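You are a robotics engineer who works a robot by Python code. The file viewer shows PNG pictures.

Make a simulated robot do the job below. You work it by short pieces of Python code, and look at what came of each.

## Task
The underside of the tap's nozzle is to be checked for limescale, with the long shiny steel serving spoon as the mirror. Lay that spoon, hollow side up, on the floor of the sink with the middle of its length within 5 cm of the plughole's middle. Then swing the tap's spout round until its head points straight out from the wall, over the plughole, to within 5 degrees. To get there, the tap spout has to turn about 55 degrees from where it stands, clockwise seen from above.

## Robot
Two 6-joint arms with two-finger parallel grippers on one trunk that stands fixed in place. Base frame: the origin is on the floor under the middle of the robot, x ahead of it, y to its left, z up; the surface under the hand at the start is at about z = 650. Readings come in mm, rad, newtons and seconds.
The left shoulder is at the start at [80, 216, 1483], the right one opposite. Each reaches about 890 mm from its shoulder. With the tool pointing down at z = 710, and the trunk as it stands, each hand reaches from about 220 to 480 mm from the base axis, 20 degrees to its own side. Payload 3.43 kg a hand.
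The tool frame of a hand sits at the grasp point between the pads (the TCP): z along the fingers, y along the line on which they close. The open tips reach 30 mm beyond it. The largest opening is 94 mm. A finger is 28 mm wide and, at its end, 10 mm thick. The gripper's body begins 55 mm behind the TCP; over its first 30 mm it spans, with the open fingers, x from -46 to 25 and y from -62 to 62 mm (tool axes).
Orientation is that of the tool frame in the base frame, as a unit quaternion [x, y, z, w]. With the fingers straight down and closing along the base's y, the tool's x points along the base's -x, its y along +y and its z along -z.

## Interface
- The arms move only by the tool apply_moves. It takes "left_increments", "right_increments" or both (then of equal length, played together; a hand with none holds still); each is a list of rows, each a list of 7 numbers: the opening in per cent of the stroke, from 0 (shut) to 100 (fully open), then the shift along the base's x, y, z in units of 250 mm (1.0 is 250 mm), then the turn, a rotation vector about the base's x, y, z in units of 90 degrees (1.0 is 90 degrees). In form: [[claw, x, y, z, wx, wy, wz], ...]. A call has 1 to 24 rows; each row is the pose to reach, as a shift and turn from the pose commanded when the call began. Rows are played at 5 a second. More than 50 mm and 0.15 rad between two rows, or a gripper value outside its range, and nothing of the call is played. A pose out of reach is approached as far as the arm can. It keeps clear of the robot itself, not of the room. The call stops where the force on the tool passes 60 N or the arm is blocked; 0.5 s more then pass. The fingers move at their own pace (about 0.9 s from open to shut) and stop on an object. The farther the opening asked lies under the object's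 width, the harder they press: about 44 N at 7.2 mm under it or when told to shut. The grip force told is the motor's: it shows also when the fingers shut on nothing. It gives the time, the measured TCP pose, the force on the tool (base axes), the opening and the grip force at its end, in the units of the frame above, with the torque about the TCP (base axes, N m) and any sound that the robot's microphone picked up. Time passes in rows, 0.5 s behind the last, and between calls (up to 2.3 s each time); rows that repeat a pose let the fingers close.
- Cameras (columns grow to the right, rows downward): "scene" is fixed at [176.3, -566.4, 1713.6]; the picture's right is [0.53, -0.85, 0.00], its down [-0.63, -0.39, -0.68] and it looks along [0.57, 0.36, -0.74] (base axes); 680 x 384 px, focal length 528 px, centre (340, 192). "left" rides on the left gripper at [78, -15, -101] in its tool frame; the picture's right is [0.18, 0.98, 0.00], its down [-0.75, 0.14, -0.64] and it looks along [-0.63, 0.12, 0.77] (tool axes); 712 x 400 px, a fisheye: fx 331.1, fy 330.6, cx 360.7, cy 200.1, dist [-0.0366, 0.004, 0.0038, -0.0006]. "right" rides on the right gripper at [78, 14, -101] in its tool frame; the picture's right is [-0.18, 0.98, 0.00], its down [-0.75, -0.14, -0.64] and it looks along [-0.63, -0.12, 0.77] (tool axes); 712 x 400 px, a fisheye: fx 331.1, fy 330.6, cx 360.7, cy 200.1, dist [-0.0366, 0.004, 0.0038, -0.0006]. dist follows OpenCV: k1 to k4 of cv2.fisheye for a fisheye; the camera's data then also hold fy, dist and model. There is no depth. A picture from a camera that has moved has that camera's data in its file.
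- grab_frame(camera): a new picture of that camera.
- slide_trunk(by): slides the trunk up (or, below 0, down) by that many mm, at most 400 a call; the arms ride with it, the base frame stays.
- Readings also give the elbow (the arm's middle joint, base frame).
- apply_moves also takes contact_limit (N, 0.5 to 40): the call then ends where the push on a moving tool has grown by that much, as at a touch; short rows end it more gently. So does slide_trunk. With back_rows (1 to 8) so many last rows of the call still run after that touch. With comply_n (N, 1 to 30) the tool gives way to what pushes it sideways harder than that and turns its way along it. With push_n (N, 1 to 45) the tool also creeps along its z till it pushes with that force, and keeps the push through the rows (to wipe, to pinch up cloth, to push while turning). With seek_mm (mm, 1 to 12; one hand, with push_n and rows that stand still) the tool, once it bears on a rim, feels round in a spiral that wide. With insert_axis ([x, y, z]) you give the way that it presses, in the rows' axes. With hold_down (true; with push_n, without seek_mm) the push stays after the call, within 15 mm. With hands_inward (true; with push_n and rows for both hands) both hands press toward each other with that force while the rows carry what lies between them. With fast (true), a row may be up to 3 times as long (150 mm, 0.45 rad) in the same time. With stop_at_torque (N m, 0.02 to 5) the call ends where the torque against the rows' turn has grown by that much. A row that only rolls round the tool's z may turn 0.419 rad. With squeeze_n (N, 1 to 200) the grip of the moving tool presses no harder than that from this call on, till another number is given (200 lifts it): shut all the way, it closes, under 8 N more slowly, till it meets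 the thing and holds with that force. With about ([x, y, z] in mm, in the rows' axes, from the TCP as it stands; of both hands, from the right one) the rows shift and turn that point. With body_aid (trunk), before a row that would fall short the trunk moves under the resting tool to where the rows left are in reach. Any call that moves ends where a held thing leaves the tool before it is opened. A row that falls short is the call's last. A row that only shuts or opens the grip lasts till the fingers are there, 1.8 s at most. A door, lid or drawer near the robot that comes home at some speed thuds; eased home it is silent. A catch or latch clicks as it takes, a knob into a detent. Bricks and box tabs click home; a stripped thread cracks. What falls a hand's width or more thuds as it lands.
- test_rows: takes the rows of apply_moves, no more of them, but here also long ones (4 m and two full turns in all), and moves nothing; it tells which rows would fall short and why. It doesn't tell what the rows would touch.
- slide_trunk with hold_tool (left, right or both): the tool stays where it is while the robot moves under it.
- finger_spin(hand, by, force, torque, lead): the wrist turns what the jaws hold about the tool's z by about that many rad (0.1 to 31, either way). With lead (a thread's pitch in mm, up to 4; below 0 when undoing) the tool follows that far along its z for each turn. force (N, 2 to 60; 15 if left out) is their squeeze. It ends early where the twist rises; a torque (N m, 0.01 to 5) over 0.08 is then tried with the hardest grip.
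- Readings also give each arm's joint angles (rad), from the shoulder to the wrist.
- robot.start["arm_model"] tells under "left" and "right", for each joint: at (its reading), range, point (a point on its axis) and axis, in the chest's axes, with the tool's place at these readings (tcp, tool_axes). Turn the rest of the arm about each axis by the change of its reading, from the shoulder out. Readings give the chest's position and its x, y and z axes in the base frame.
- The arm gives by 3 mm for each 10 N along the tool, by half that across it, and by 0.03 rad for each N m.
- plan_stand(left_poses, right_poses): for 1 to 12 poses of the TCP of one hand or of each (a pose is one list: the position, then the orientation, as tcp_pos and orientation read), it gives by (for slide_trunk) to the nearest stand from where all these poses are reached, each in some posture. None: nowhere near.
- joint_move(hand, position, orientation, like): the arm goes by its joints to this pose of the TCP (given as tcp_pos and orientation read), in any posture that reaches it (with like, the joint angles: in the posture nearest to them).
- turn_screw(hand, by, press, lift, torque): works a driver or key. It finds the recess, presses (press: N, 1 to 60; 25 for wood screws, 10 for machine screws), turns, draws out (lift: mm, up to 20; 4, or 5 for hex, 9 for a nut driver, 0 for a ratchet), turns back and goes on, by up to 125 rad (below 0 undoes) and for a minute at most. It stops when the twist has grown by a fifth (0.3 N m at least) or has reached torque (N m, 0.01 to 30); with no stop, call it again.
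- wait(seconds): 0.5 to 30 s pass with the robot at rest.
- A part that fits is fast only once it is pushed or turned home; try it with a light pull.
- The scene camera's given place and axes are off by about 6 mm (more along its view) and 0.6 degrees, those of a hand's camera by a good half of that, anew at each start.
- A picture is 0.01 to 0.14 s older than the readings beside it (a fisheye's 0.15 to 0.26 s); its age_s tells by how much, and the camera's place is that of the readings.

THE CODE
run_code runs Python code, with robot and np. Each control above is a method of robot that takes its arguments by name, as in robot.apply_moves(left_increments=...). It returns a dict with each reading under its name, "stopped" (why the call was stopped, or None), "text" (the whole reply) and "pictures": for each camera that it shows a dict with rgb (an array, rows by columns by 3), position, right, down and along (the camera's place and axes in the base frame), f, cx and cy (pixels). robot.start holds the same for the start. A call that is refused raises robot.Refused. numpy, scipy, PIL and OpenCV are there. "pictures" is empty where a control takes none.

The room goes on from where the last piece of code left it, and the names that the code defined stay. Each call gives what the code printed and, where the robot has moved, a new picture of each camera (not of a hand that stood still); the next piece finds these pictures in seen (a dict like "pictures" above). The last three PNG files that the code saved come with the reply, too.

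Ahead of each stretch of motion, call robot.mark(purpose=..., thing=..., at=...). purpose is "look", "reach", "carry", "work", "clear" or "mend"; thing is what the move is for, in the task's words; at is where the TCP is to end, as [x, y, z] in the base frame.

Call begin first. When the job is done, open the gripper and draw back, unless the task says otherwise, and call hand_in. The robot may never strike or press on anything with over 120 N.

Request:
begin()

```text
The code runs in /workdir/runs/start0.
time: 0.0
left_tcp_pos: [638.0, -7.2, 1164.0]
left_orientation: [0.0, 1.0, 0.0, 0.0]
left_contact_force: [-0.5, 0.2, 0.0]
left_ft_torque: [-0.01, -0.03, -0.02]
left_opening: 94.1
left_grip_force: 0.0
left_joint angles: [-0.379, 0.848, 0.0, 1.154, 0.0, -2.004, 0.379]
left_elbow: [355.9, 106.6, 1270.8]
right_tcp_pos: [684.0, -216.2, 1162.0]
right_orientation: [0.0, 1.0, 0.0, 0.0]
right_contact_force: [-0.2, 0.3, -0.4]
right_ft_torque: [0.02, -0.01, -0.02]
right_opening: 93.9
right_grip_force: 0.1
right_joint angles: [0.0, 0.853, 0.0, 1.138, 0.0, -1.991, 0.0]
right_elbow: [378.2, -213.4, 1274.0]
trunk travel left (down, up): [-814.0, 26.0]
chest position: [0.1, -1.2, 1483.3]
chest axes: [[1.0, 0.0, -0.0003], [0.0, 1.0, 0.0001], [0.0003, -0.0001, 1.0]]
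at 0 s; pictures: scene, right, left
```

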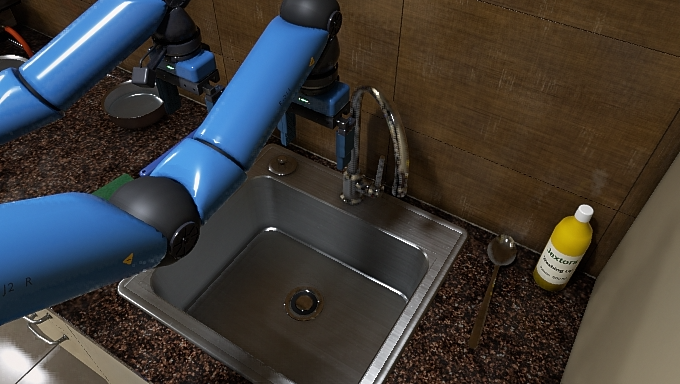

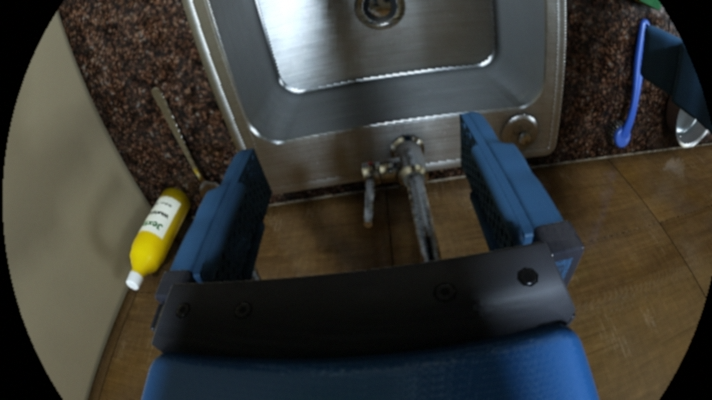

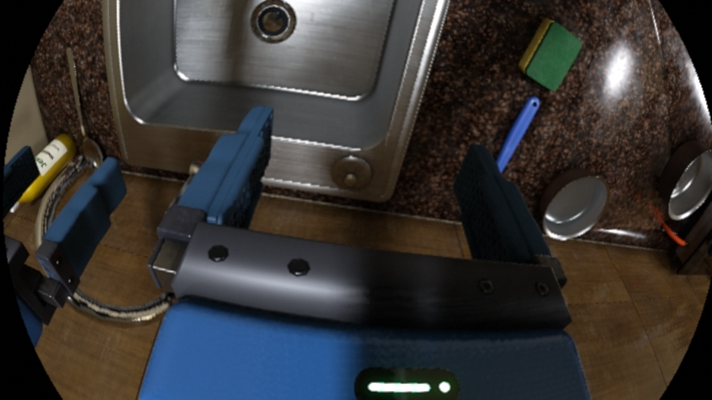

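```python
import numpy as np, cv2, json
from PIL import Image
S=robot.start
print(S.keys())
for k,p in S['pictures'].items():
    print(k,{a:(b if a!='rgb' else b.shape) for a,b in p.items()})
print(S['arm_model'])
P0=S['pictures']
def crop(p,box,s,name):
    im=Image.fromarray(p['rgb'].astype(np.uint8)).crop(box)
    im=im.resize((im.width*s,im.height*s),Image.BICUBIC); im.save(name)
crop(P0['scene'],(0,0,680,384),2,'s.png')
crop(P0['right'],(0,0,712,400),2,'r.png')
crop(P0['left'],(0,0,712,400),2,'l.png')
```

```text
dict_keys(['stopped', 'text', 'time', 'left_tcp_pos', 'left_orientation', 'left_contact_force', 'left_ft_torque', 'left_opening', 'left_grip_force', 'left_joint angles', 'left_elbow', 'right_tcp_pos', 'right_orientation', 'right_contact_force', 'right_ft_torque', 'right_opening', 'right_grip_force', 'right_joint angles', 'right_elbow', 'trunk travel left (down, up)', 'chest position', 'chest axes', 'pictures', 'arm_model'])
scene {'position': array([ 176.3, -566.4, 1713.6]), 'right': array([ 0.5305, -0.8477,  0.    ]), 'down': array([-0.6254, -0.3914, -0.6751]), 'along': array([ 0.5723,  0.3581, -0.7377]), 'f': 527.5, 'cx': 340.0, 'cy': 192.0, 'age_s': 0.045, 'rgb': (384, 680, 3)}
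right {'position': array([ 605.3, -200. , 1262.5]), 'right': array([0.1856, 0.9826, 0.0016]), 'down': array([ 0.7537, -0.1435,  0.6413]), 'along': array([ 0.6304, -0.1178, -0.7672]), 'f': 331.1, 'cx': 360.7, 'cy': 200.1, 'fy': 330.6, 'dist': array([-0.0366,  0.004 ,  0.0038, -0.0006]), 'model': 'fisheye', 'age_s': 0.254, 'rgb': (400, 712, 3)}
left {'position': array([ 561.2,  -22.3, 1265.8]), 'right': array([-0.1833,  0.983 , -0.001 ]), 'down': array([0.7536, 0.1411, 0.642 ]), 'along': array([ 0.6314,  0.117 , -0.7666]), 'f': 331.1, 'cx': 360.7, 'cy': 200.1, 'fy': 330.6, 'dist': array([-0.0366,  0.004 ,  0.0038, -0.0006]), 'model': 'fisheye', 'age_s': 0.229, 'rgb': (400, 712, 3)}
{'left': {'at': [-0.37961, 0.8491, 0.0, 1.15454, -0.00017, -2.00346, 0.37926], 'range': [[-1.8675, 1.8675], [-1.15192, 2.16421], [0.0, 0.0], [0.03491, 2.56563], [-2.86234, 2.86234], [-2.00713, 2.00713], [-3.00197, 3.00197]], 'point': [[79.5, 215.7, 102.1], [79.5, 215.7, 0.2], [155.3, 185.5, -71.6], [355.0, 105.8, -211.3], [455.1, 65.9, -202.3], [637.1, -6.7, -111.7], [637.2, -6.7, -181.7]], 'axis': [[-0.0003, 0.0001, 1.0], [-0.3705, -0.9288, -0.0001], [0.0, 0.0, 0.0], [-0.3705, -0.9288, -0.0001], [-0.8431, 0.3363, -0.4197], [-0.3704, -0.9289, -0.0002], [-0.0005, 0.0, 1.0]], 'slides': [False, False, False, False, False, False, False], 'tcp': [637.2, -6.7, -316.7], 'tool_axes': [[-1.0, 0.0002, -0.0005], [0.0002, 1.0, 0.0], [0.0005, 0.0, -1.0]]}, 'right': {'at': [0.0, 0.85277, 0.0, 1.13795, 0.0, -1.99055, 0.00017], 'range': [[-1.8675, 1.8675], [-1.15192, 2.16421], [0.0, 0.0], [0.03491, 2.56563], [-2.86234, 2.86234], [-2.00713, 2.00713], [-3.00197, 3.00197]], 'point': [[79.5, -215.5, 102.1], [79.5, -215.6, 0.2], [161.4, -215.6, -71.3], [376.9, -215.6, -210.2], [484.7, -215.6, -202.6], [681.9, -215.6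, -114.5], [681.9, -215.6, -184.5]], 'axis': [[0.0003, -0.0001, -1.0], [0.0, -1.0, 0.0001], [0.0, 0.0, 0.0], [0.0, -1.0, 0.0001], [0.913, 0.0, 0.4079], [-0.0001, -1.0, 0.0001], [0.0003, -0.0001, -1.0]], 'slides': [False, False, False, False, False, False, False], 'tcp': [682.0, -215.6, -319.5], 'tool_axes': [[-1.0, 0.0002, -0.0003], [0.0002, 1.0, -0.0001], [0.0003, -0.0001, -1.0]]}}
at 0 s; pictures: s.png, r.png, l.png
```

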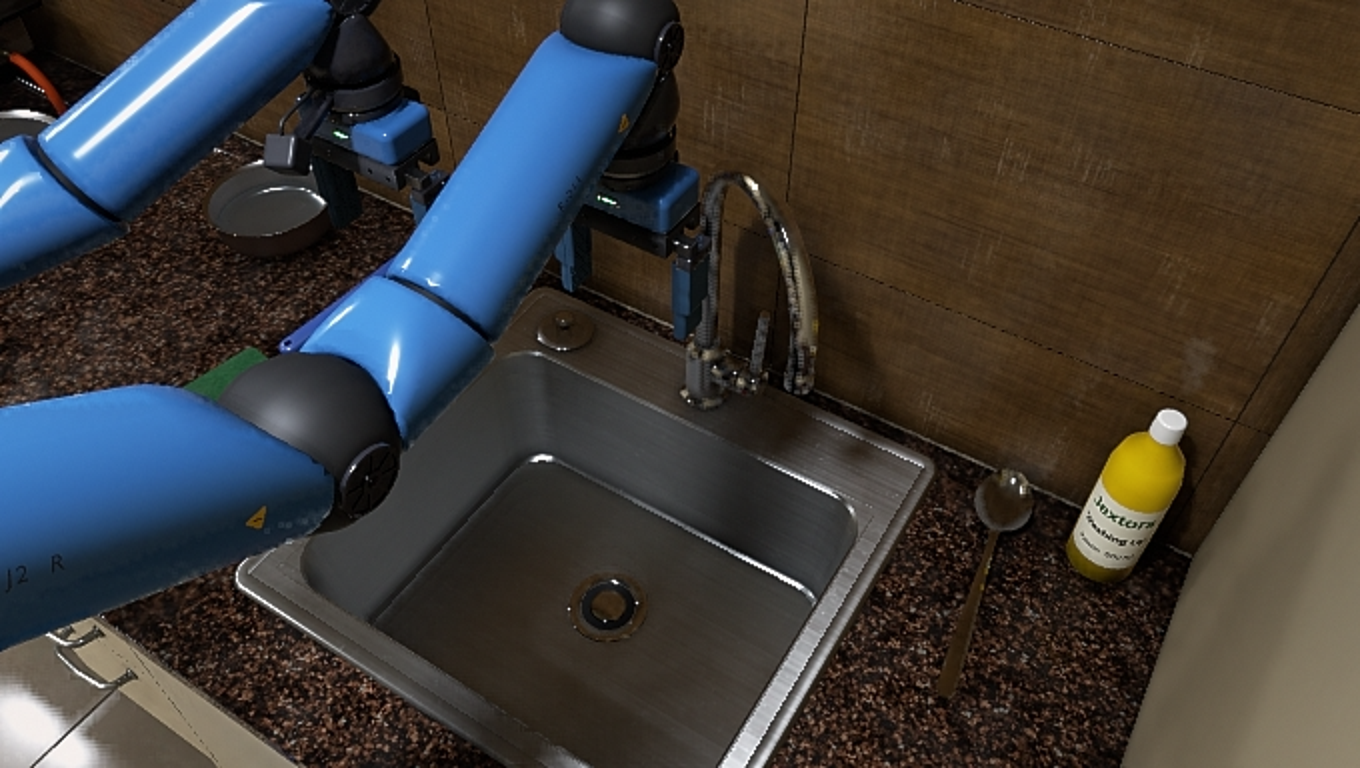

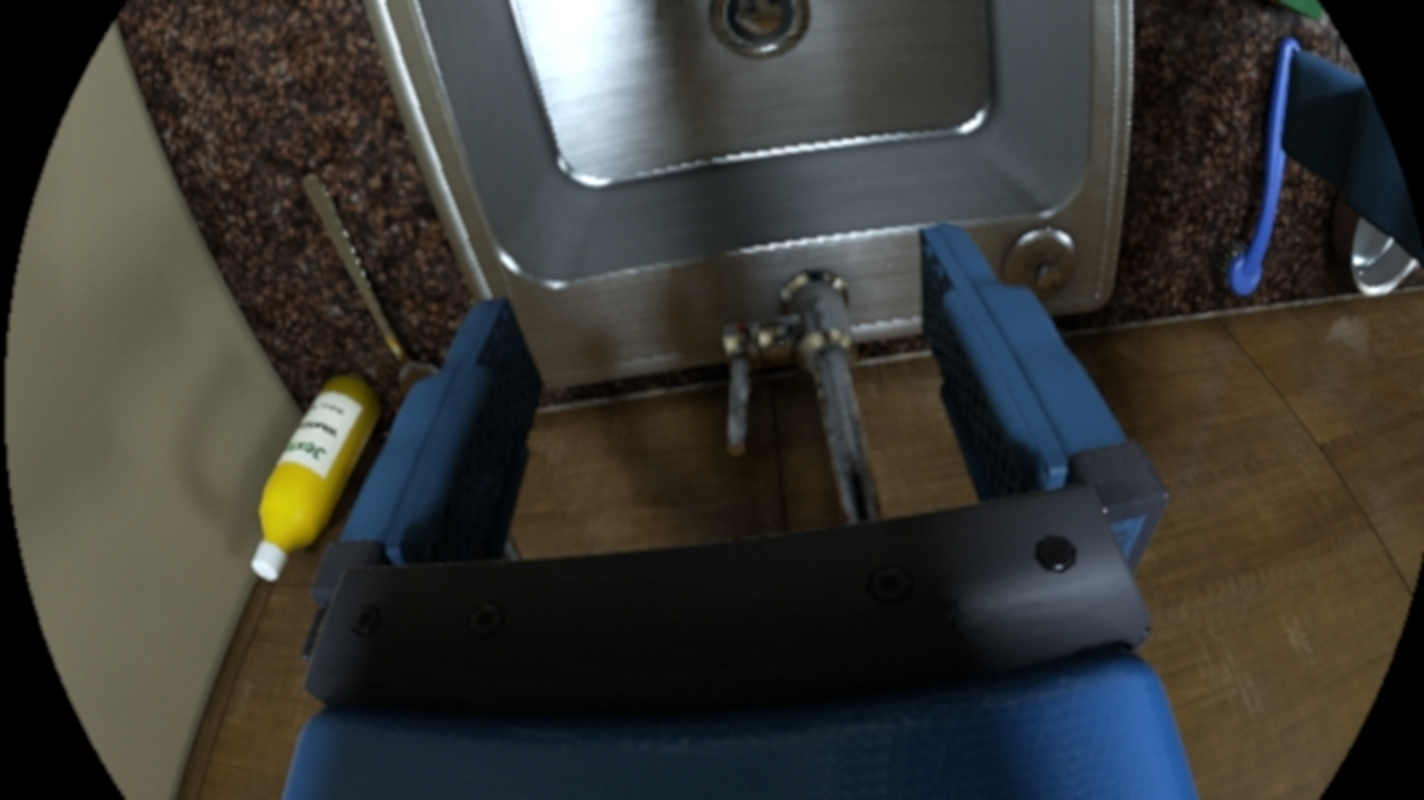

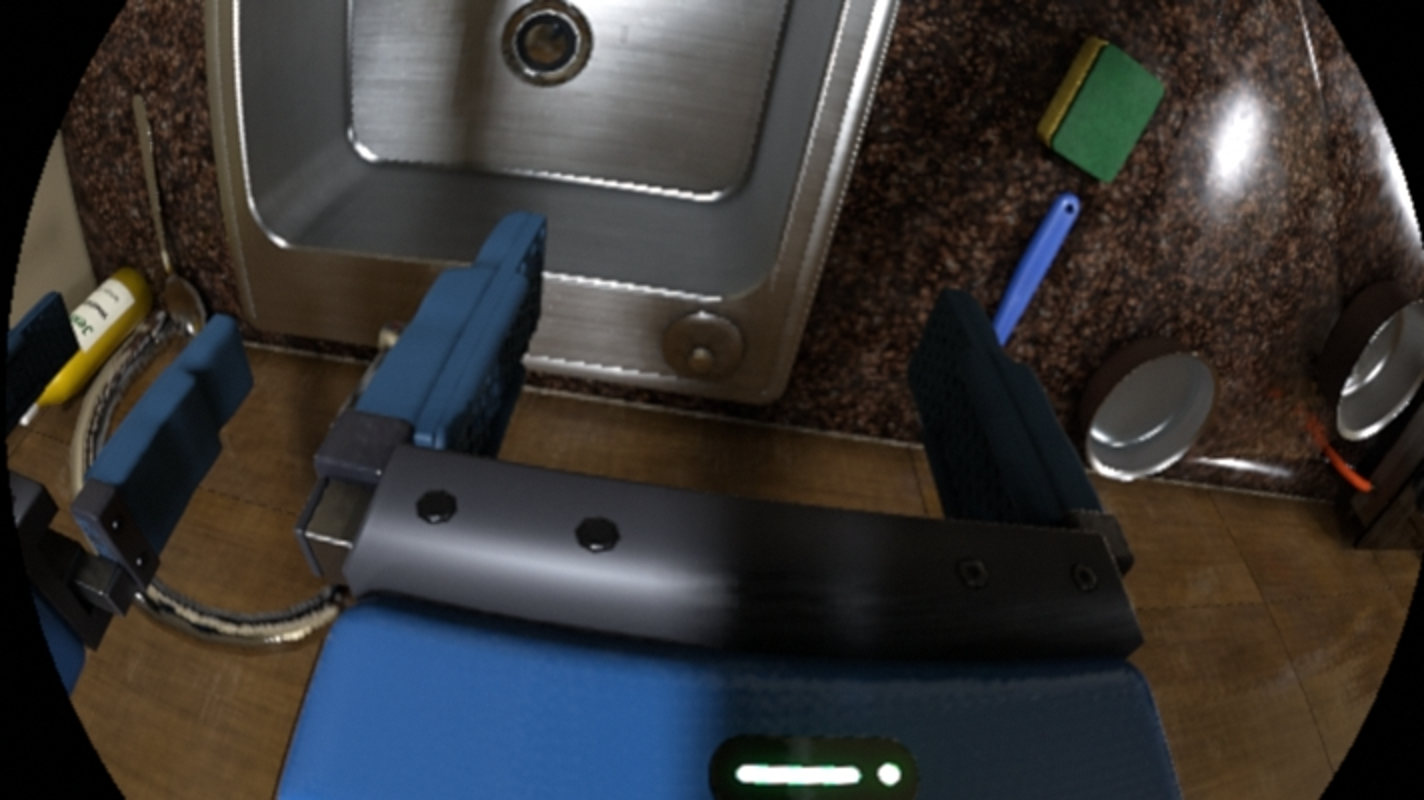

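```python
def ray(p,u,v):
    if p.get('model')=='fisheye':
        x=(u-p['cx'])/p['f']; y=(v-p['cy'])/p['fy']
        td=np.hypot(x,y); k=p['dist']; t=td
        for _ in range(30):
            t=td/(1+k[0]*t**2+k[1]*t**4+k[2]*t**6+k[3]*t**8)
        s=np.sin(t)/td if td>1e-9 else 1
        d=np.array([x*s,y*s,np.cos(t)])
    else:
        d=np.array([(u-p['cx'])/p['f'],(v-p['cy'])/p['f'],1.]); d/=np.linalg.norm(d)
    w=d[0]*np.array(p['right'])+d[1]*np.array(p['down'])+d[2]*np.array(p['along'])
    return np.array(p['position'],float),w/np.linalg.norm(w)
def proj(p,X):
    d=np.array(X,float)-p['position']
    x,y,z=d@p['right'],d@p['down'],d@p['along']
    if p.get('model')=='fisheye':
        r=np.hypot(x,y); t=np.arctan2(r,z); k=p['dist']
        td=t*(1+k[0]*t**2+k[1]*t**4+k[2]*t**6+k[3]*t**8)
        return np.array([p['cx']+p['f']*td*x/r,p['cy']+p['fy']*td*y/r])
    return np.array([p['cx']+p['f']*x/z,p['cy']+p['f']*y/z])
def tri(obs):
    A=np.zeros((3,3));b=np.zeros(3)
    rs=[ray(*o) for o in obs]
    for o,d in rs:
        M=np.eye(3)-np.outer(d,d);A+=M;b+=M@o
    X=np.linalg.solve(A,b)
    return X.round(1),[round(float(np.linalg.norm(np.cross(X-o,d))),1) for o,d in rs]
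def onz(p,u,v,z):
    o,d=ray(p,u,v); return (o+d*(z-o[2])/d[2]).round(1)
sc,rt,lf=P0['scene'],P0['right'],P0['left']
def h(p,u,v): return (p,u/2-.25,v/2-.25)
print('plughole',tri([h(sc,609,606),h(rt,760,12),h(lf,547,42)]))
print('spoon end',tri([h(sc,945,696),h(rt,310,176),h(lf,137,97)]))
print('spoon neck',tri([h(sc,994,532),h(rt,404,360),h(lf,170,275)]))
print('plug knob',tri([h(sc,564,320),h(rt,1047,277),h(lf,701,358)]))
print('tap base',tri([h(sc,702,395),h(rt,815,295)]))
print('lever top',tri([h(sc,765,316),h(rt,736,449)]))
print('bottle cap',tri([h(sc,1171,419),h(rt,265,570),h(lf,26,418)]))
crop(sc,(320,70,440,220),7,'s.png')
crop(sc,(440,190,620,370),6,'r.png')
crop(lf,(0,30,200,340),4,'l.png')
```

```text
plughole (array([ 670.7, -168.8,  649.2]), [7.3, 8.5, 3.6])
spoon end (array([ 676.5, -539.9,  818.4]), [3.3, 6.9, 4.8])
spoon neck (array([ 852.6, -514.4,  842. ]), [3.3, 7.8, 5.8])
plug knob (array([864.8,  15.9, 849.4]), [8.5, 9.8, 1.4])
tap base (array([ 851.6, -176.5,  850.9]), [5.6, 5.6])
lever top (array([ 856.8, -239.4,  996.5]), [2.3, 2.3])
bottle cap (array([ 898.9, -611.8, 1026.4]), [1.3, 9.5, 8.7])
at 0 s; pictures: s.png, r.png, l.png
```

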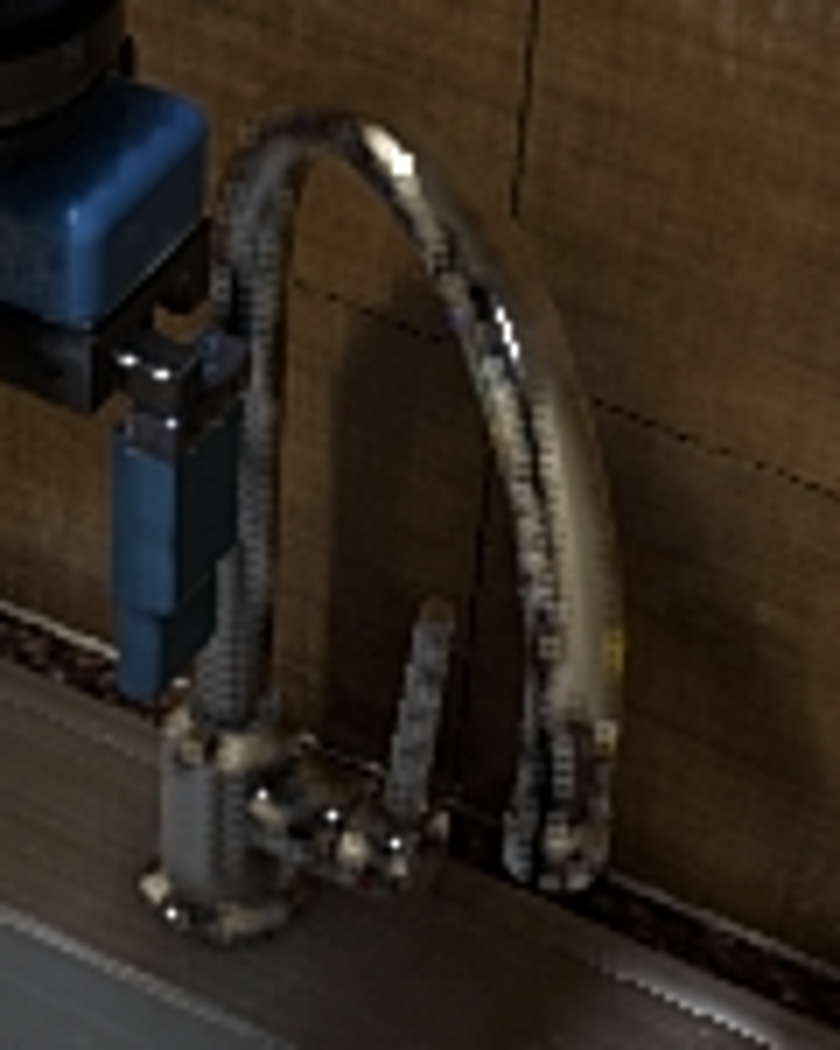

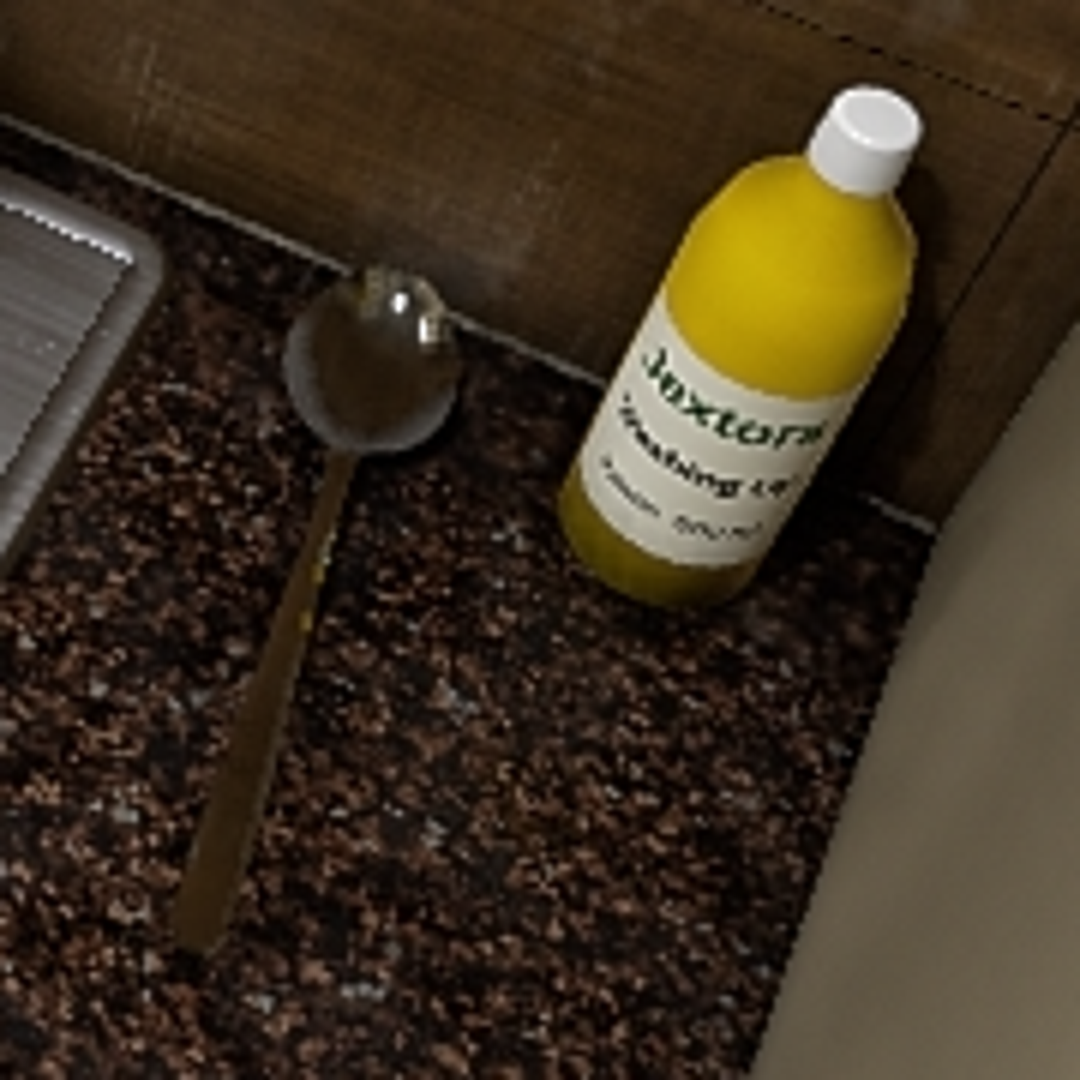

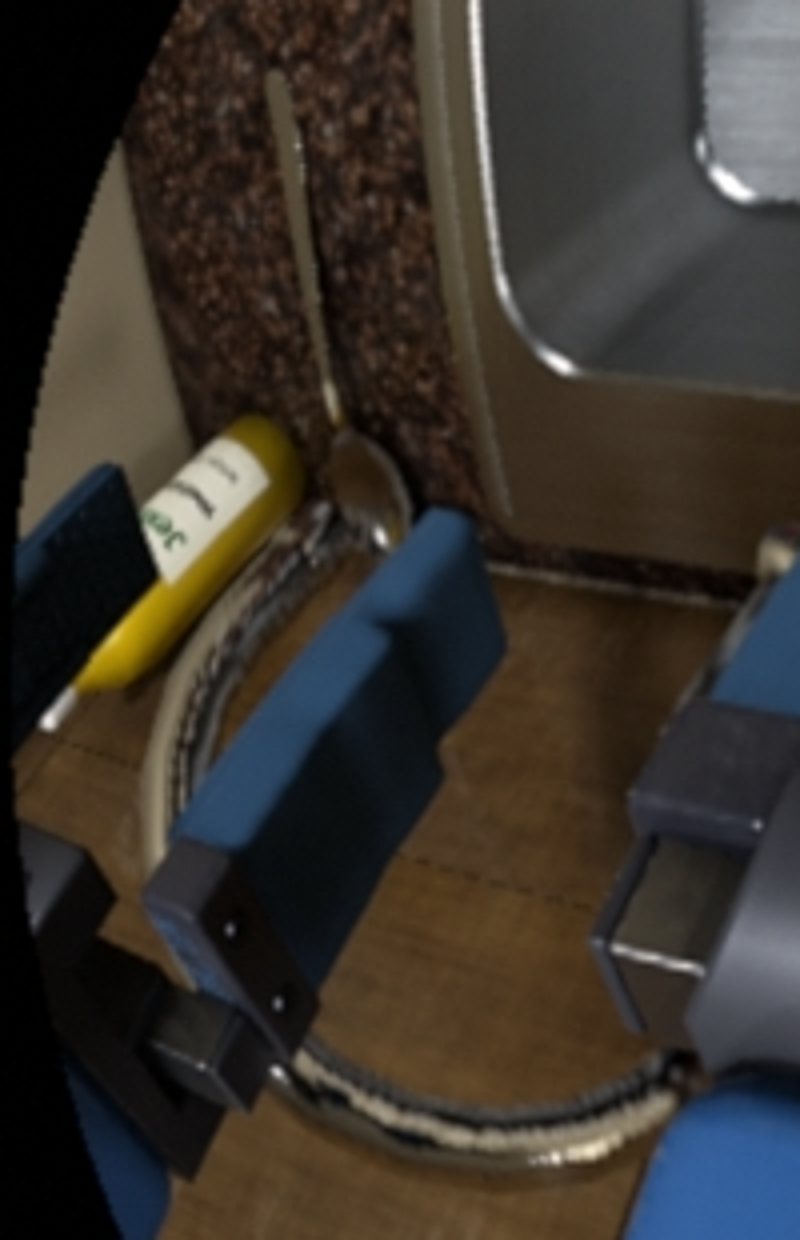

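```python
def projN(p,X):
    d=X-np.array(p['position'])
    x,y,z=d@p['right'],d@p['down'],d@p['along']
    if p.get('model')=='fisheye':
        r=np.hypot(x,y)+1e-12; t=np.arctan2(r,z); k=p['dist']
        td=t*(1+k[0]*t**2+k[1]*t**4+k[2]*t**6+k[3]*t**8)
        return p['cx']+p['f']*td*x/r,p['cy']+p['fy']*td*y/r
    return p['cx']+p['f']*x/z,p['cy']+p['f']*y/z
def ortho(p,z,xr,yr,res=1.,gam=0.7):
    xs=np.arange(xr[1],xr[0],-res); ys=np.arange(yr[1],yr[0],-res)
    Y,X=np.meshgrid(ys,xs)
    u,v=projN(p,np.stack([X,Y,np.full_like(X,z)],-1))
    im=cv2.remap(p['rgb'].astype(np.uint8),u.astype(np.float32),v.astype(np.float32),cv2.INTER_CUBIC)
    return (255*(im/255.)**gam).astype(np.uint8)
def grid(im,xr,yr,res,step=50):
    im=im.copy()
    for x in range(int(np.ceil(xr[0]/step)*step),int(xr[1]),step):
        r=int(round((xr[1]-x)/res)); cv2.line(im,(0,r),(10,r),(0,255,0),1); cv2.putText(im,str(x),(12,r+4),0,0.4,(0,255,0),1)
        for y in range(int(np.ceil(yr[0]/step)*step),int(yr[1]),step):
            c=int(round((yr[1]-y)/res)); cv2.circle(im,(c,r),1,(0,255,0),-1)
    for y in range(int(np.ceil(yr[0]/step)*step),int(yr[1]),step):
        c=int(round((yr[1]-y)/res)); cv2.line(im,(c,0),(c,10),(0,255,0),1); cv2.putText(im,str(y),(c-16,22),0,0.4,(0,255,0),1)
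    return im
xr=(350,1000);yr=(-800,300)
for n,p in (('s',sc),('r',rt),('l',lf)):
    Image.fromarray(grid(ortho(p,830,xr,yr,1.),xr,yr,1.)).save(n+'.png')
```

```text
at 0 s; pictures: s.png, r.png, l.png
```

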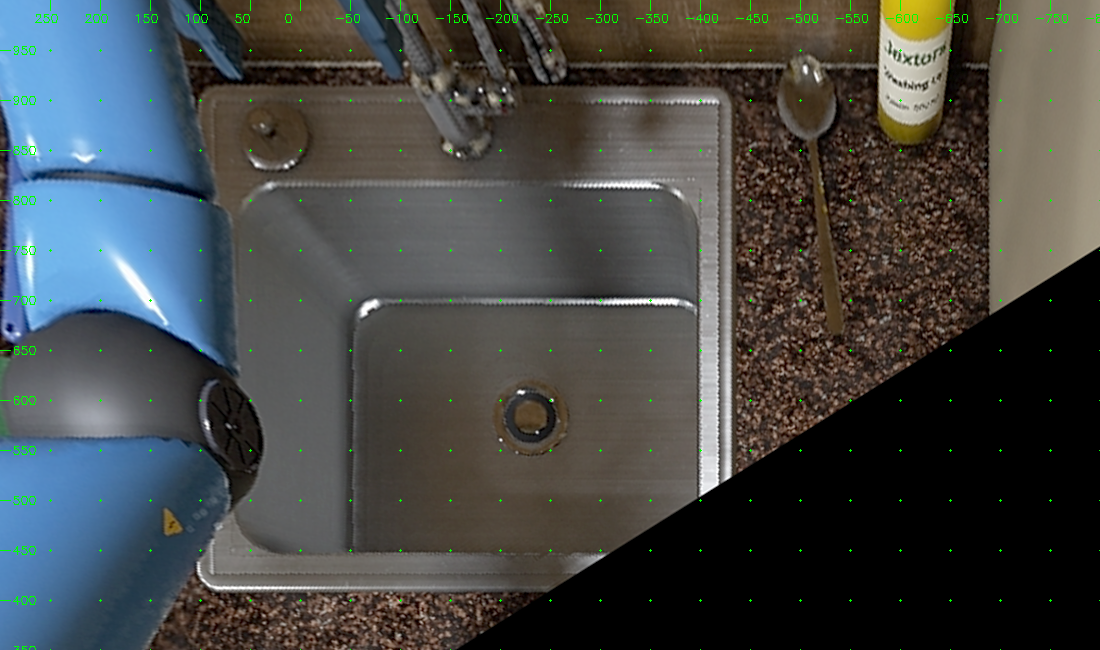

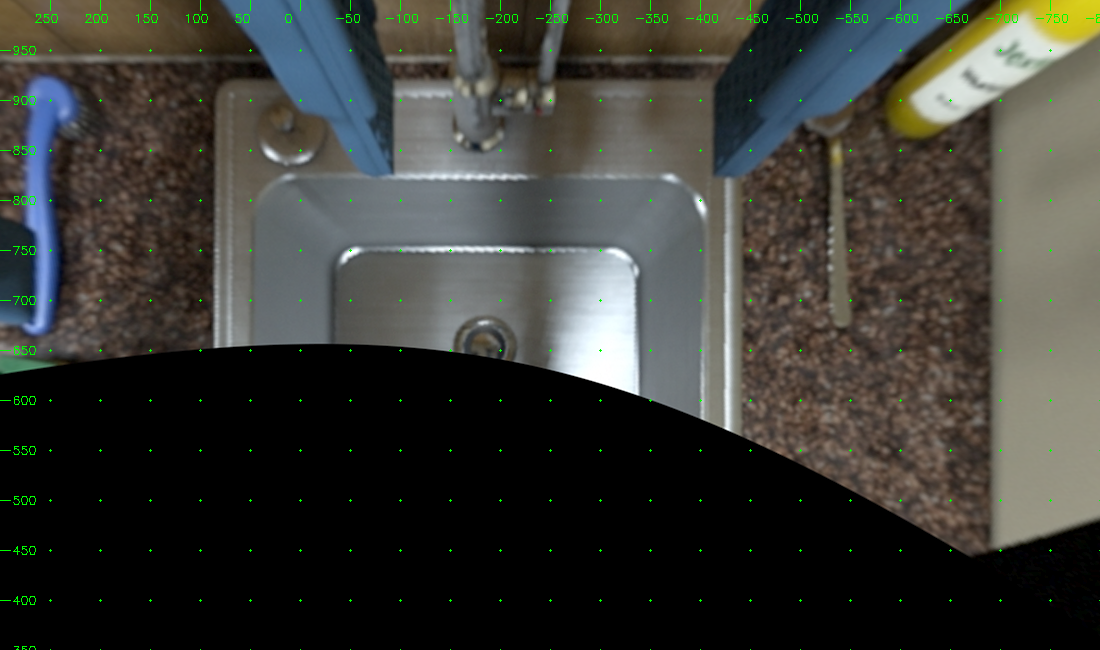

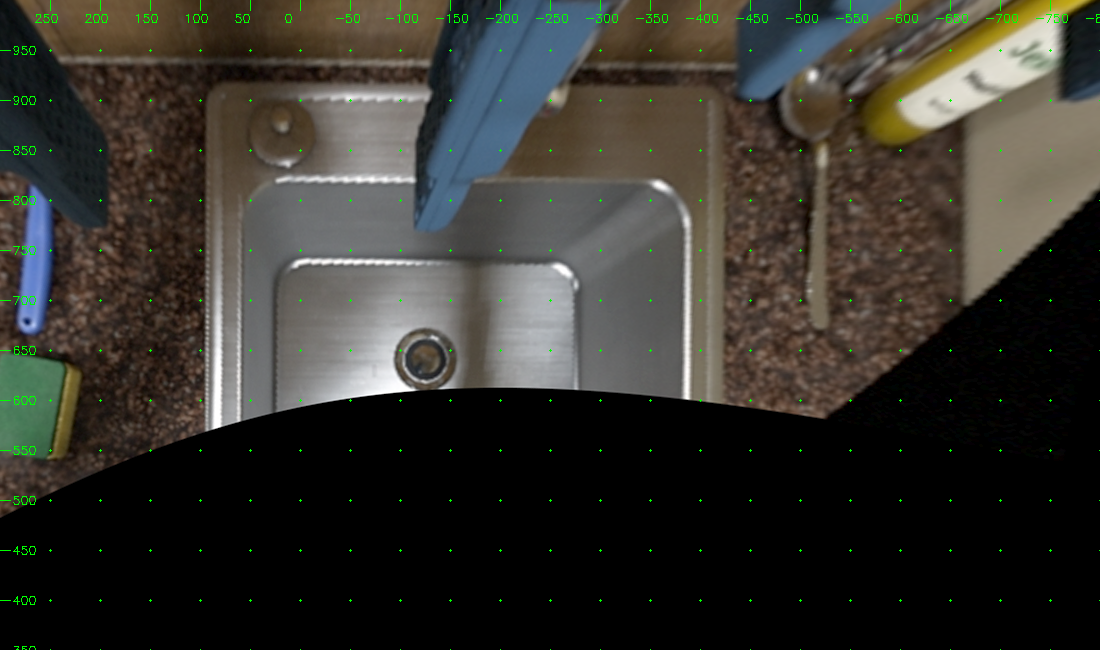

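```python
from scipy.spatial.transform import Rotation as Rot
from scipy.optimize import least_squares
def gray(p,z,xr,yr,res=1.,bl=1.5):
    g=cv2.cvtColor(ortho(p,z,xr,yr,res),cv2.COLOR_RGB2GRAY).astype(np.float32)
    return cv2.GaussianBlur(g,(0,0),bl/res)-cv2.GaussianBlur(g,(0,0),10/res)
def match(pa,pb,z,pts,half=25,srch=30,res=1.,bl=1.5):
    out=[]
    for (x,y) in pts:
        A=gray(pa,z,(x-half,x+half),(y-half,y+half),res,bl)
        B=gray(pb,z,(x-half-srch,x+half+srch),(y-half-srch,y+half+srch),res,bl)
        r=cv2.matchTemplate(B,A,cv2.TM_CCOEFF_NORMED)
        _,m,_,(c,rw)=cv2.minMaxLoc(r)
        if 0<c<r.shape[1]-1 and 0<rw<r.shape[0]-1:
            dc=.5*(r[rw,c-1]-r[rw,c+1])/(r[rw,c-1]-2*m+r[rw,c+1]); dr=.5*(r[rw-1,c]-r[rw+1,c])/(r[rw-1,c]-2*m+r[rw+1,c])
            dx=srch-(rw+dr)*res; dy=srch-(c+dc)*res
            out.append((x,y,round(dx,1),round(dy,1),round(m,2)))
    return out
ptsR=[(x,y) for x in (620,680,740,800) for y in (-470,-580,-640)]
ptsL=[(x,y) for x in (740,800,860,900) for y in (130,170)]
m1=match(sc,rt,830,ptsR); print(m1)
m2=match(sc,lf,830,ptsR); print(m2)
m3=match(rt,lf,830,[(x,y) for x in (690,740,800,860,900) for y in (120,150)]); print(m3)
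m4=match(sc,lf,830,[(x,y) for x in (700,800,900) for y in (350,400,450)]); print(m4)
```

```text
[(620, -470, np.float32(10.3), np.float32(-5.0), 0.79), (620, -580, np.float32(10.0), np.float32(-3.4), 0.62), (620, -640, np.float32(6.9), np.float32(-15.7), 0.31), (680, -470, np.float32(9.6), np.float32(-5.4), 0.87), (680, -580, np.float32(9.4), np.float32(-3.8), 0.84), (680, -640, np.float32(9.3), np.float32(-3.7), 0.82), (740, -470, np.float32(8.8), np.float32(-5.6), 0.86), (740, -580, np.float32(8.6), np.float32(-4.2), 0.84), (740, -640, np.float32(8.7), np.float32(-3.8), 0.83), (800, -470, np.float32(7.9), np.float32(-5.7), 0.78), (800, -580, np.float32(7.9), np.float32(-4.5), 0.83), (800, -640, np.float32(8.0), np.float32(-3.7), 0.82)]
[(620, -470, np.float32(8.8), np.float32(15.7), 0.77), (620, -580, np.float32(15.3), np.float32(-8.7), 0.76), (620, -640, np.float32(5.0), np.float32(13.0), 0.86), (680, -470, np.float32(6.9), np.float32(15.0), 0.84), (680, -580, np.float32(6.4), np.float32(20.3), 0.82), (680, -640, np.float32(5.7), np.float32(22.3), 0.76), (740, -470, np.float32(4.9), np.float32(14.5), 0.82), (740, -580, np.float32(4.1), np.float32(19.7), 0.82), (740, -640, np.float32(4.0), np.float32(22.4), 0.8), (800, -470, np.float32(2.6), np.float32(14.3), 0.72), (800, -580, np.float32(2.2), np.float32(18.9), 0.82), (800, -640, np.float32(1.8), np.float32(21.9), 0.76)]
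[(690, 120, np.float32(-0.9), np.float32(9.9), 0.92), (690, 150, np.float32(-0.9), np.float32(9.8), 0.95), (740, 120, np.float32(-1.3), np.float32(10.2), 0.91), (740, 150, np.float32(-1.1), np.float32(10.0), 0.96), (800, 120, np.float32(-1.5), np.float32(10.0), 0.95), (800, 150, np.float32(-1.4), np.float32(9.9), 0.96), (860, 120, np.float32(-1.8), np.float32(10.2), 0.95), (860, 150, np.float32(-1.6), np.float32(9.8), 0.96), (900, 120, np.float32(-2.0), np.float32(9.9), 0.96), (900, 150, np.float32(-1.8), np.float32(10.1), 0.95)]
[(700, 350, np.float32(10.4), np.float32(-15.2), 0.9), (700, 400, np.float32(10.3), np.float32(-16.7), 0.87), (700, 450, np.float32(10.7), np.float32(-18.0), 0.87), (800, 350, np.float32(7.8), np.float32(-15.2), 0.9), (800, 400, np.float32(7.6), np.float32(-16.4), 0.85), (800, 450, np.float32(-0.2), np.float32(-24.1), 0.86), (900, 400, np.float32(-13.6), np.float32(-8.2), 0.4), (900, 450, np.float32(3.0), np.float32(-24.6), 0.86)]
at 0 s; pictures: none, as the robot has not moved
```

```python
cams0={'s':sc,'r':rt,'l':lf}
def adj(p,w):
    q=dict(p); R=Rot.from_rotvec(w[3:]).as_matrix()
    q['position']=np.array(p['position'])+w[:3]
    for k in('right','down','along'): q[k]=R@np.array(p[k])
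    return q
tracks=[]
def addm(a,b,m,z=830,skip=()):
    for (x,y,dx,dy,c) in m:
        if c<0.7 or (x,y) in skip: continue
        tracks.append(dict(obs=[(a,)+tuple(proj(cams0[a],(x,y,z))),(b,)+tuple(proj(cams0[b],(x+dx,y+dy,z)))],plane=True,s=0.4))
addm('s','r',m1); addm('s','l',m2,skip=[(620,-580),(620,-640),(620,-470)]); addm('r','l',m3); addm('s','l',m4,skip=[(800,450),(900,450)])
def H(c,u,v): return (c,u/2-.25,v/2-.25)
man={'plug':[H('s',609,606),H('r',760,12),H('l',547,42)],
 'end':[H('s',945,696),H('r',310,176),H('l',137,97)],
 'neck':[H('s',994,532),H('r',404,360),H('l',170,275)],
 'lever':[H('s',765,316),H('r',736,449)],
 'cap':[H('s',1171,419),H('r',265,575),H('l',24,420)]}
for k,o in man.items(): tracks.append(dict(obs=o,plane=False,s=1.5,name=k))
def solve():
    X0=[tri([(cams0[c],u,v) for c,u,v in t['obs']])[0] for t in tracks]
    def unpack(w): return {c:adj(cams0[c],w[6*i:6*i+6]) for i,c in enumerate('srl')},w[18],w[19:].reshape(-1,3)
    def f(w):
        C,zc,X=unpack(w); r=[]
        r+=list(w[:3]/4)+list(w[3:6]/0.007)
        for i in(6,12): r+=list(w[i:i+3]/2.5)+list(w[i+3:i+6]/0.005)
        for t,x in zip(tracks,X):
            for c,u,v in t['obs']: r+=list((proj(C[c],x)-(u,v))/t['s'])
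            if t['plane']: r.append((x[2]-zc)/0.2)
        return np.array(r)
    w0=np.r_[np.zeros(18),830,np.ravel(X0)]
    s=least_squares(f,w0,x_scale='jac',loss='soft_l1')
    cov=np.linalg.inv(s.jac.T@s.jac)
    return s,unpack(s.x),np.sqrt(np.diag(cov))
s,(C,zc,X),sd=solve()
print(s.cost,len(s.fun),zc,sd[18]); print(s.x[:18].reshape(3,6).round(4))
for t,x in zip(tracks,X):
    if 'name' in t: print(t['name'],x.round(1),[(proj(C[c],x)-(u,v)).round(1) for c,u,v in t['obs']])
xr=(620,980);yr=(-680,-400)
Image.fromarray(np.hstack([grid(ortho(C[c],zc,xr,yr,.5),xr,yr,.5) for c in 'srl'])).save('s.png')
```

```text
6.330608299452829 216 813.3911522476018 4.997144715177431
[[ 1.4164e+00 -2.0880e+00 -5.6080e-01 -8.9000e-03 -1.7000e-03 -7.3000e-03]
 [ 2.3410e-01  7.3840e-01 -2.4637e+00  2.1000e-03 -1.1000e-03 -2.0000e-04]
 [-7.9170e-01  1.4900e-02  3.2075e+00 -8.3000e-03  2.0000e-04  2.0000e-04]]
plug [ 674.9 -175.1  639.4] [array([-0.4,  0.2]), array([-0. ,  0.3]), array([-0.1, -0. ])]
end [ 679.6 -550.8  812.3] [array([-0.4,  0.2]), array([-0.4,  0.7]), array([ 0.5, -0.2])]
neck [ 859.8 -526.8  834. ] [array([ 0.1, -0.3]), array([0.2, 0.5]), array([-0. , -1.2])]
lever [ 884.4 -242.1  968.7] [array([ 0.2, -0.5]), array([-0. , -0.3])]
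cap [ 905.2 -623.9 1027.1] [array([ 0.5, -1.5]), array([ 1. , -0.9]), array([-1.4, -0.7])]
at 0 s; pictures: s.png
```

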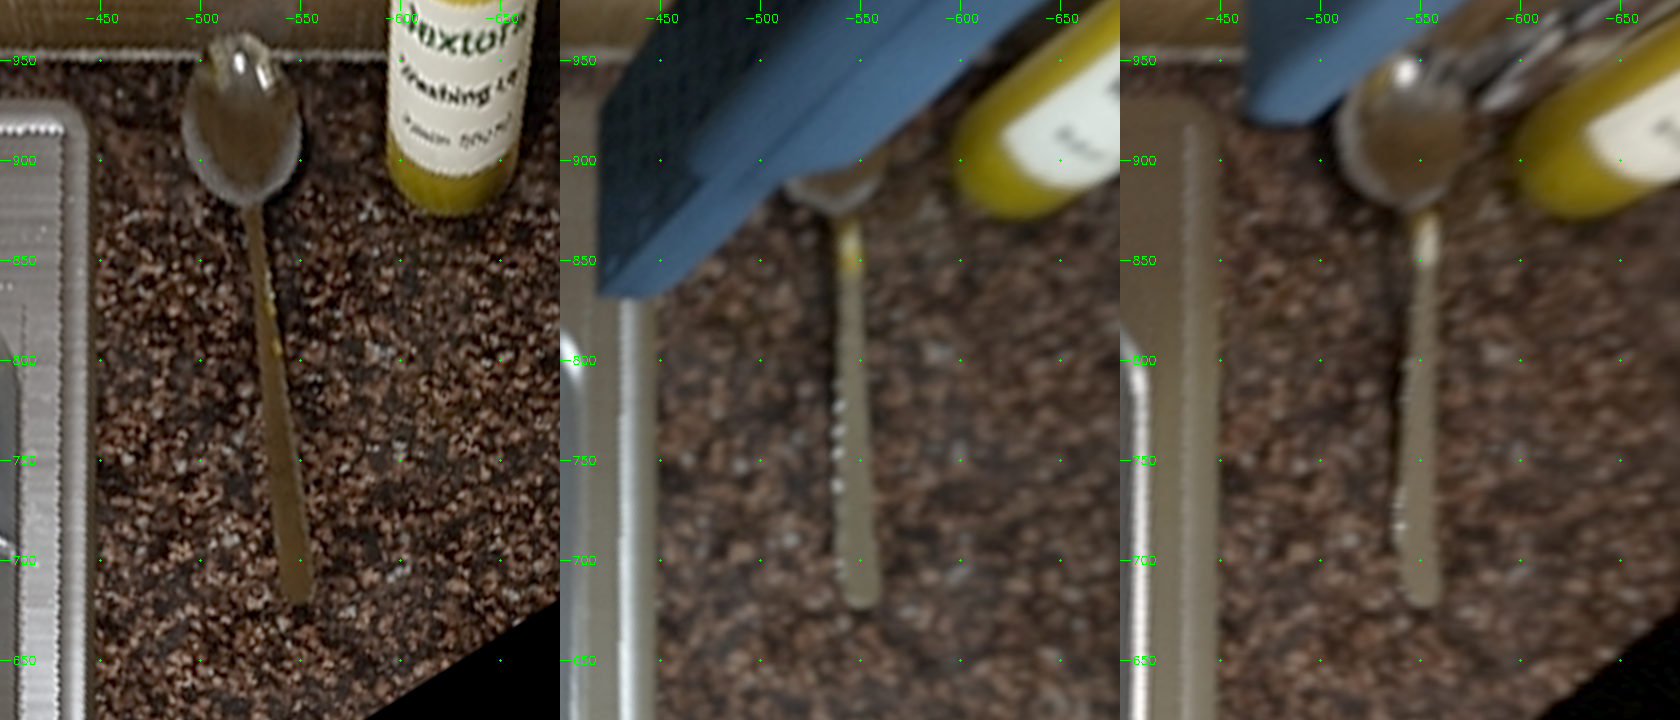

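```python
ps=np.array([(235,700),(245,500),(255,300),(262,190),(320,135),(400,175),(470,290),(530,420),(565,560),(572,700),(560,860)])/7+(320-.5,70-.5)
pl=np.array([(690,1075),(600,1135),(500,1145),(400,1125),(300,1075),(175,850),(185,720),(240,620),(320,530)])/4+(0-.5,30-.5)
pr=np.array([(832,370),(845,440),(860,510)])/2-.25
def spout(w,ang=None):
    xa,ya,a,R,z0,ze=w[:6]
    if ang is not None: a=ang
    d=np.array([np.cos(a),np.sin(a),0]); o=np.array([xa,ya,0.]); e=np.array([0,0,1.])
    pts=[o+e*z for z in np.linspace(830,z0,150)]
    pts+=[o+d*R*(1-np.cos(t))+e*(z0+R*np.sin(t)) for t in np.linspace(0,np.pi,300)]
    pts+=[o+d*2*R+e*z for z in np.linspace(z0,ze,60)]
    return np.array(pts)
def f(w):
    P=spout(w); r=[]
    for c,pp in(('s',ps),('l',pl),('r',pr)):
        u,v=projN(C[c],P)
        for q in pp: r.append(np.min(np.hypot(u-q[0],v-q[1])))
    r+=list(proj(C['s'],P[-1])-ps[-1])
    r+=list(proj(C['s'],(w[0],w[1],823))-(702/2-.25,395/2-.25))
    r+=list(proj(C['r'],(w[0],w[1],823))-(815/2-.25,295/2-.25))
    return np.array(r)
o=least_squares(f,[875,-175,np.radians(235),100,1080,1030],diff_step=1e-3)
W=o.x;print(W,np.degrees(W[2]),o.fun.round(1)); print(spout(W)[-1])
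def overlay(p,P,s,name,box=None,col=(0,255,0),gam=.7):
    im=(255*(p['rgb']/255.)**gam).astype(np.uint8)
    im=cv2.resize(im,None,fx=s,fy=s,interpolation=cv2.INTER_CUBIC)
    u,v=projN(p,np.array(P,float))
    for a,b in zip(u,v): cv2.circle(im,(int(round((a+.5)*s-.5)),int(round((b+.5)*s-.5))),2,col,-1)
    if box: im=im[box[1]*s:box[3]*s,box[0]*s:box[2]*s]
    Image.fromarray(im).save(name)
def fingers(pos,q,op):
    R=Rot.from_quat(q).as_matrix()
    return [np.array(pos)+R@np.array([x,s*(op/2+t),30]) for x in(-14,14) for s in(-1,1) for t in(0,10)]
F=fingers(S['right_tcp_pos'],S['right_orientation'],94)+fingers(S['left_tcp_pos'],S['left_orientation'],94)
overlay(C['s'],list(spout(W)[::10])+F,4,'s.png',(120,20,440,220))
overlay(C['l'],list(spout(W)[::10])+F,2,'l.png')
overlay(C['r'],list(spout(W)[::10])+F,2,'r.png')
```

```text
[ 878.74485249 -175.69646072    4.10115322   95.87076009 1070.40337987
 1023.07093032] 234.97877065469643 [ 1.   1.4  1.8  1.   2.3  1.1  1.6  0.3  0.1  0.1  1.1  2.2  2.3  0.4
  0.5  0.9  0.3  0.4  0.1  0.3  0.6  0.6  0.4 -1.1  0.2  0.5 -3.1  0.1
  2.4]
[ 768.70824599 -332.72115875 1023.07093032]
at 0 s; pictures: s.png, l.png, r.png
```

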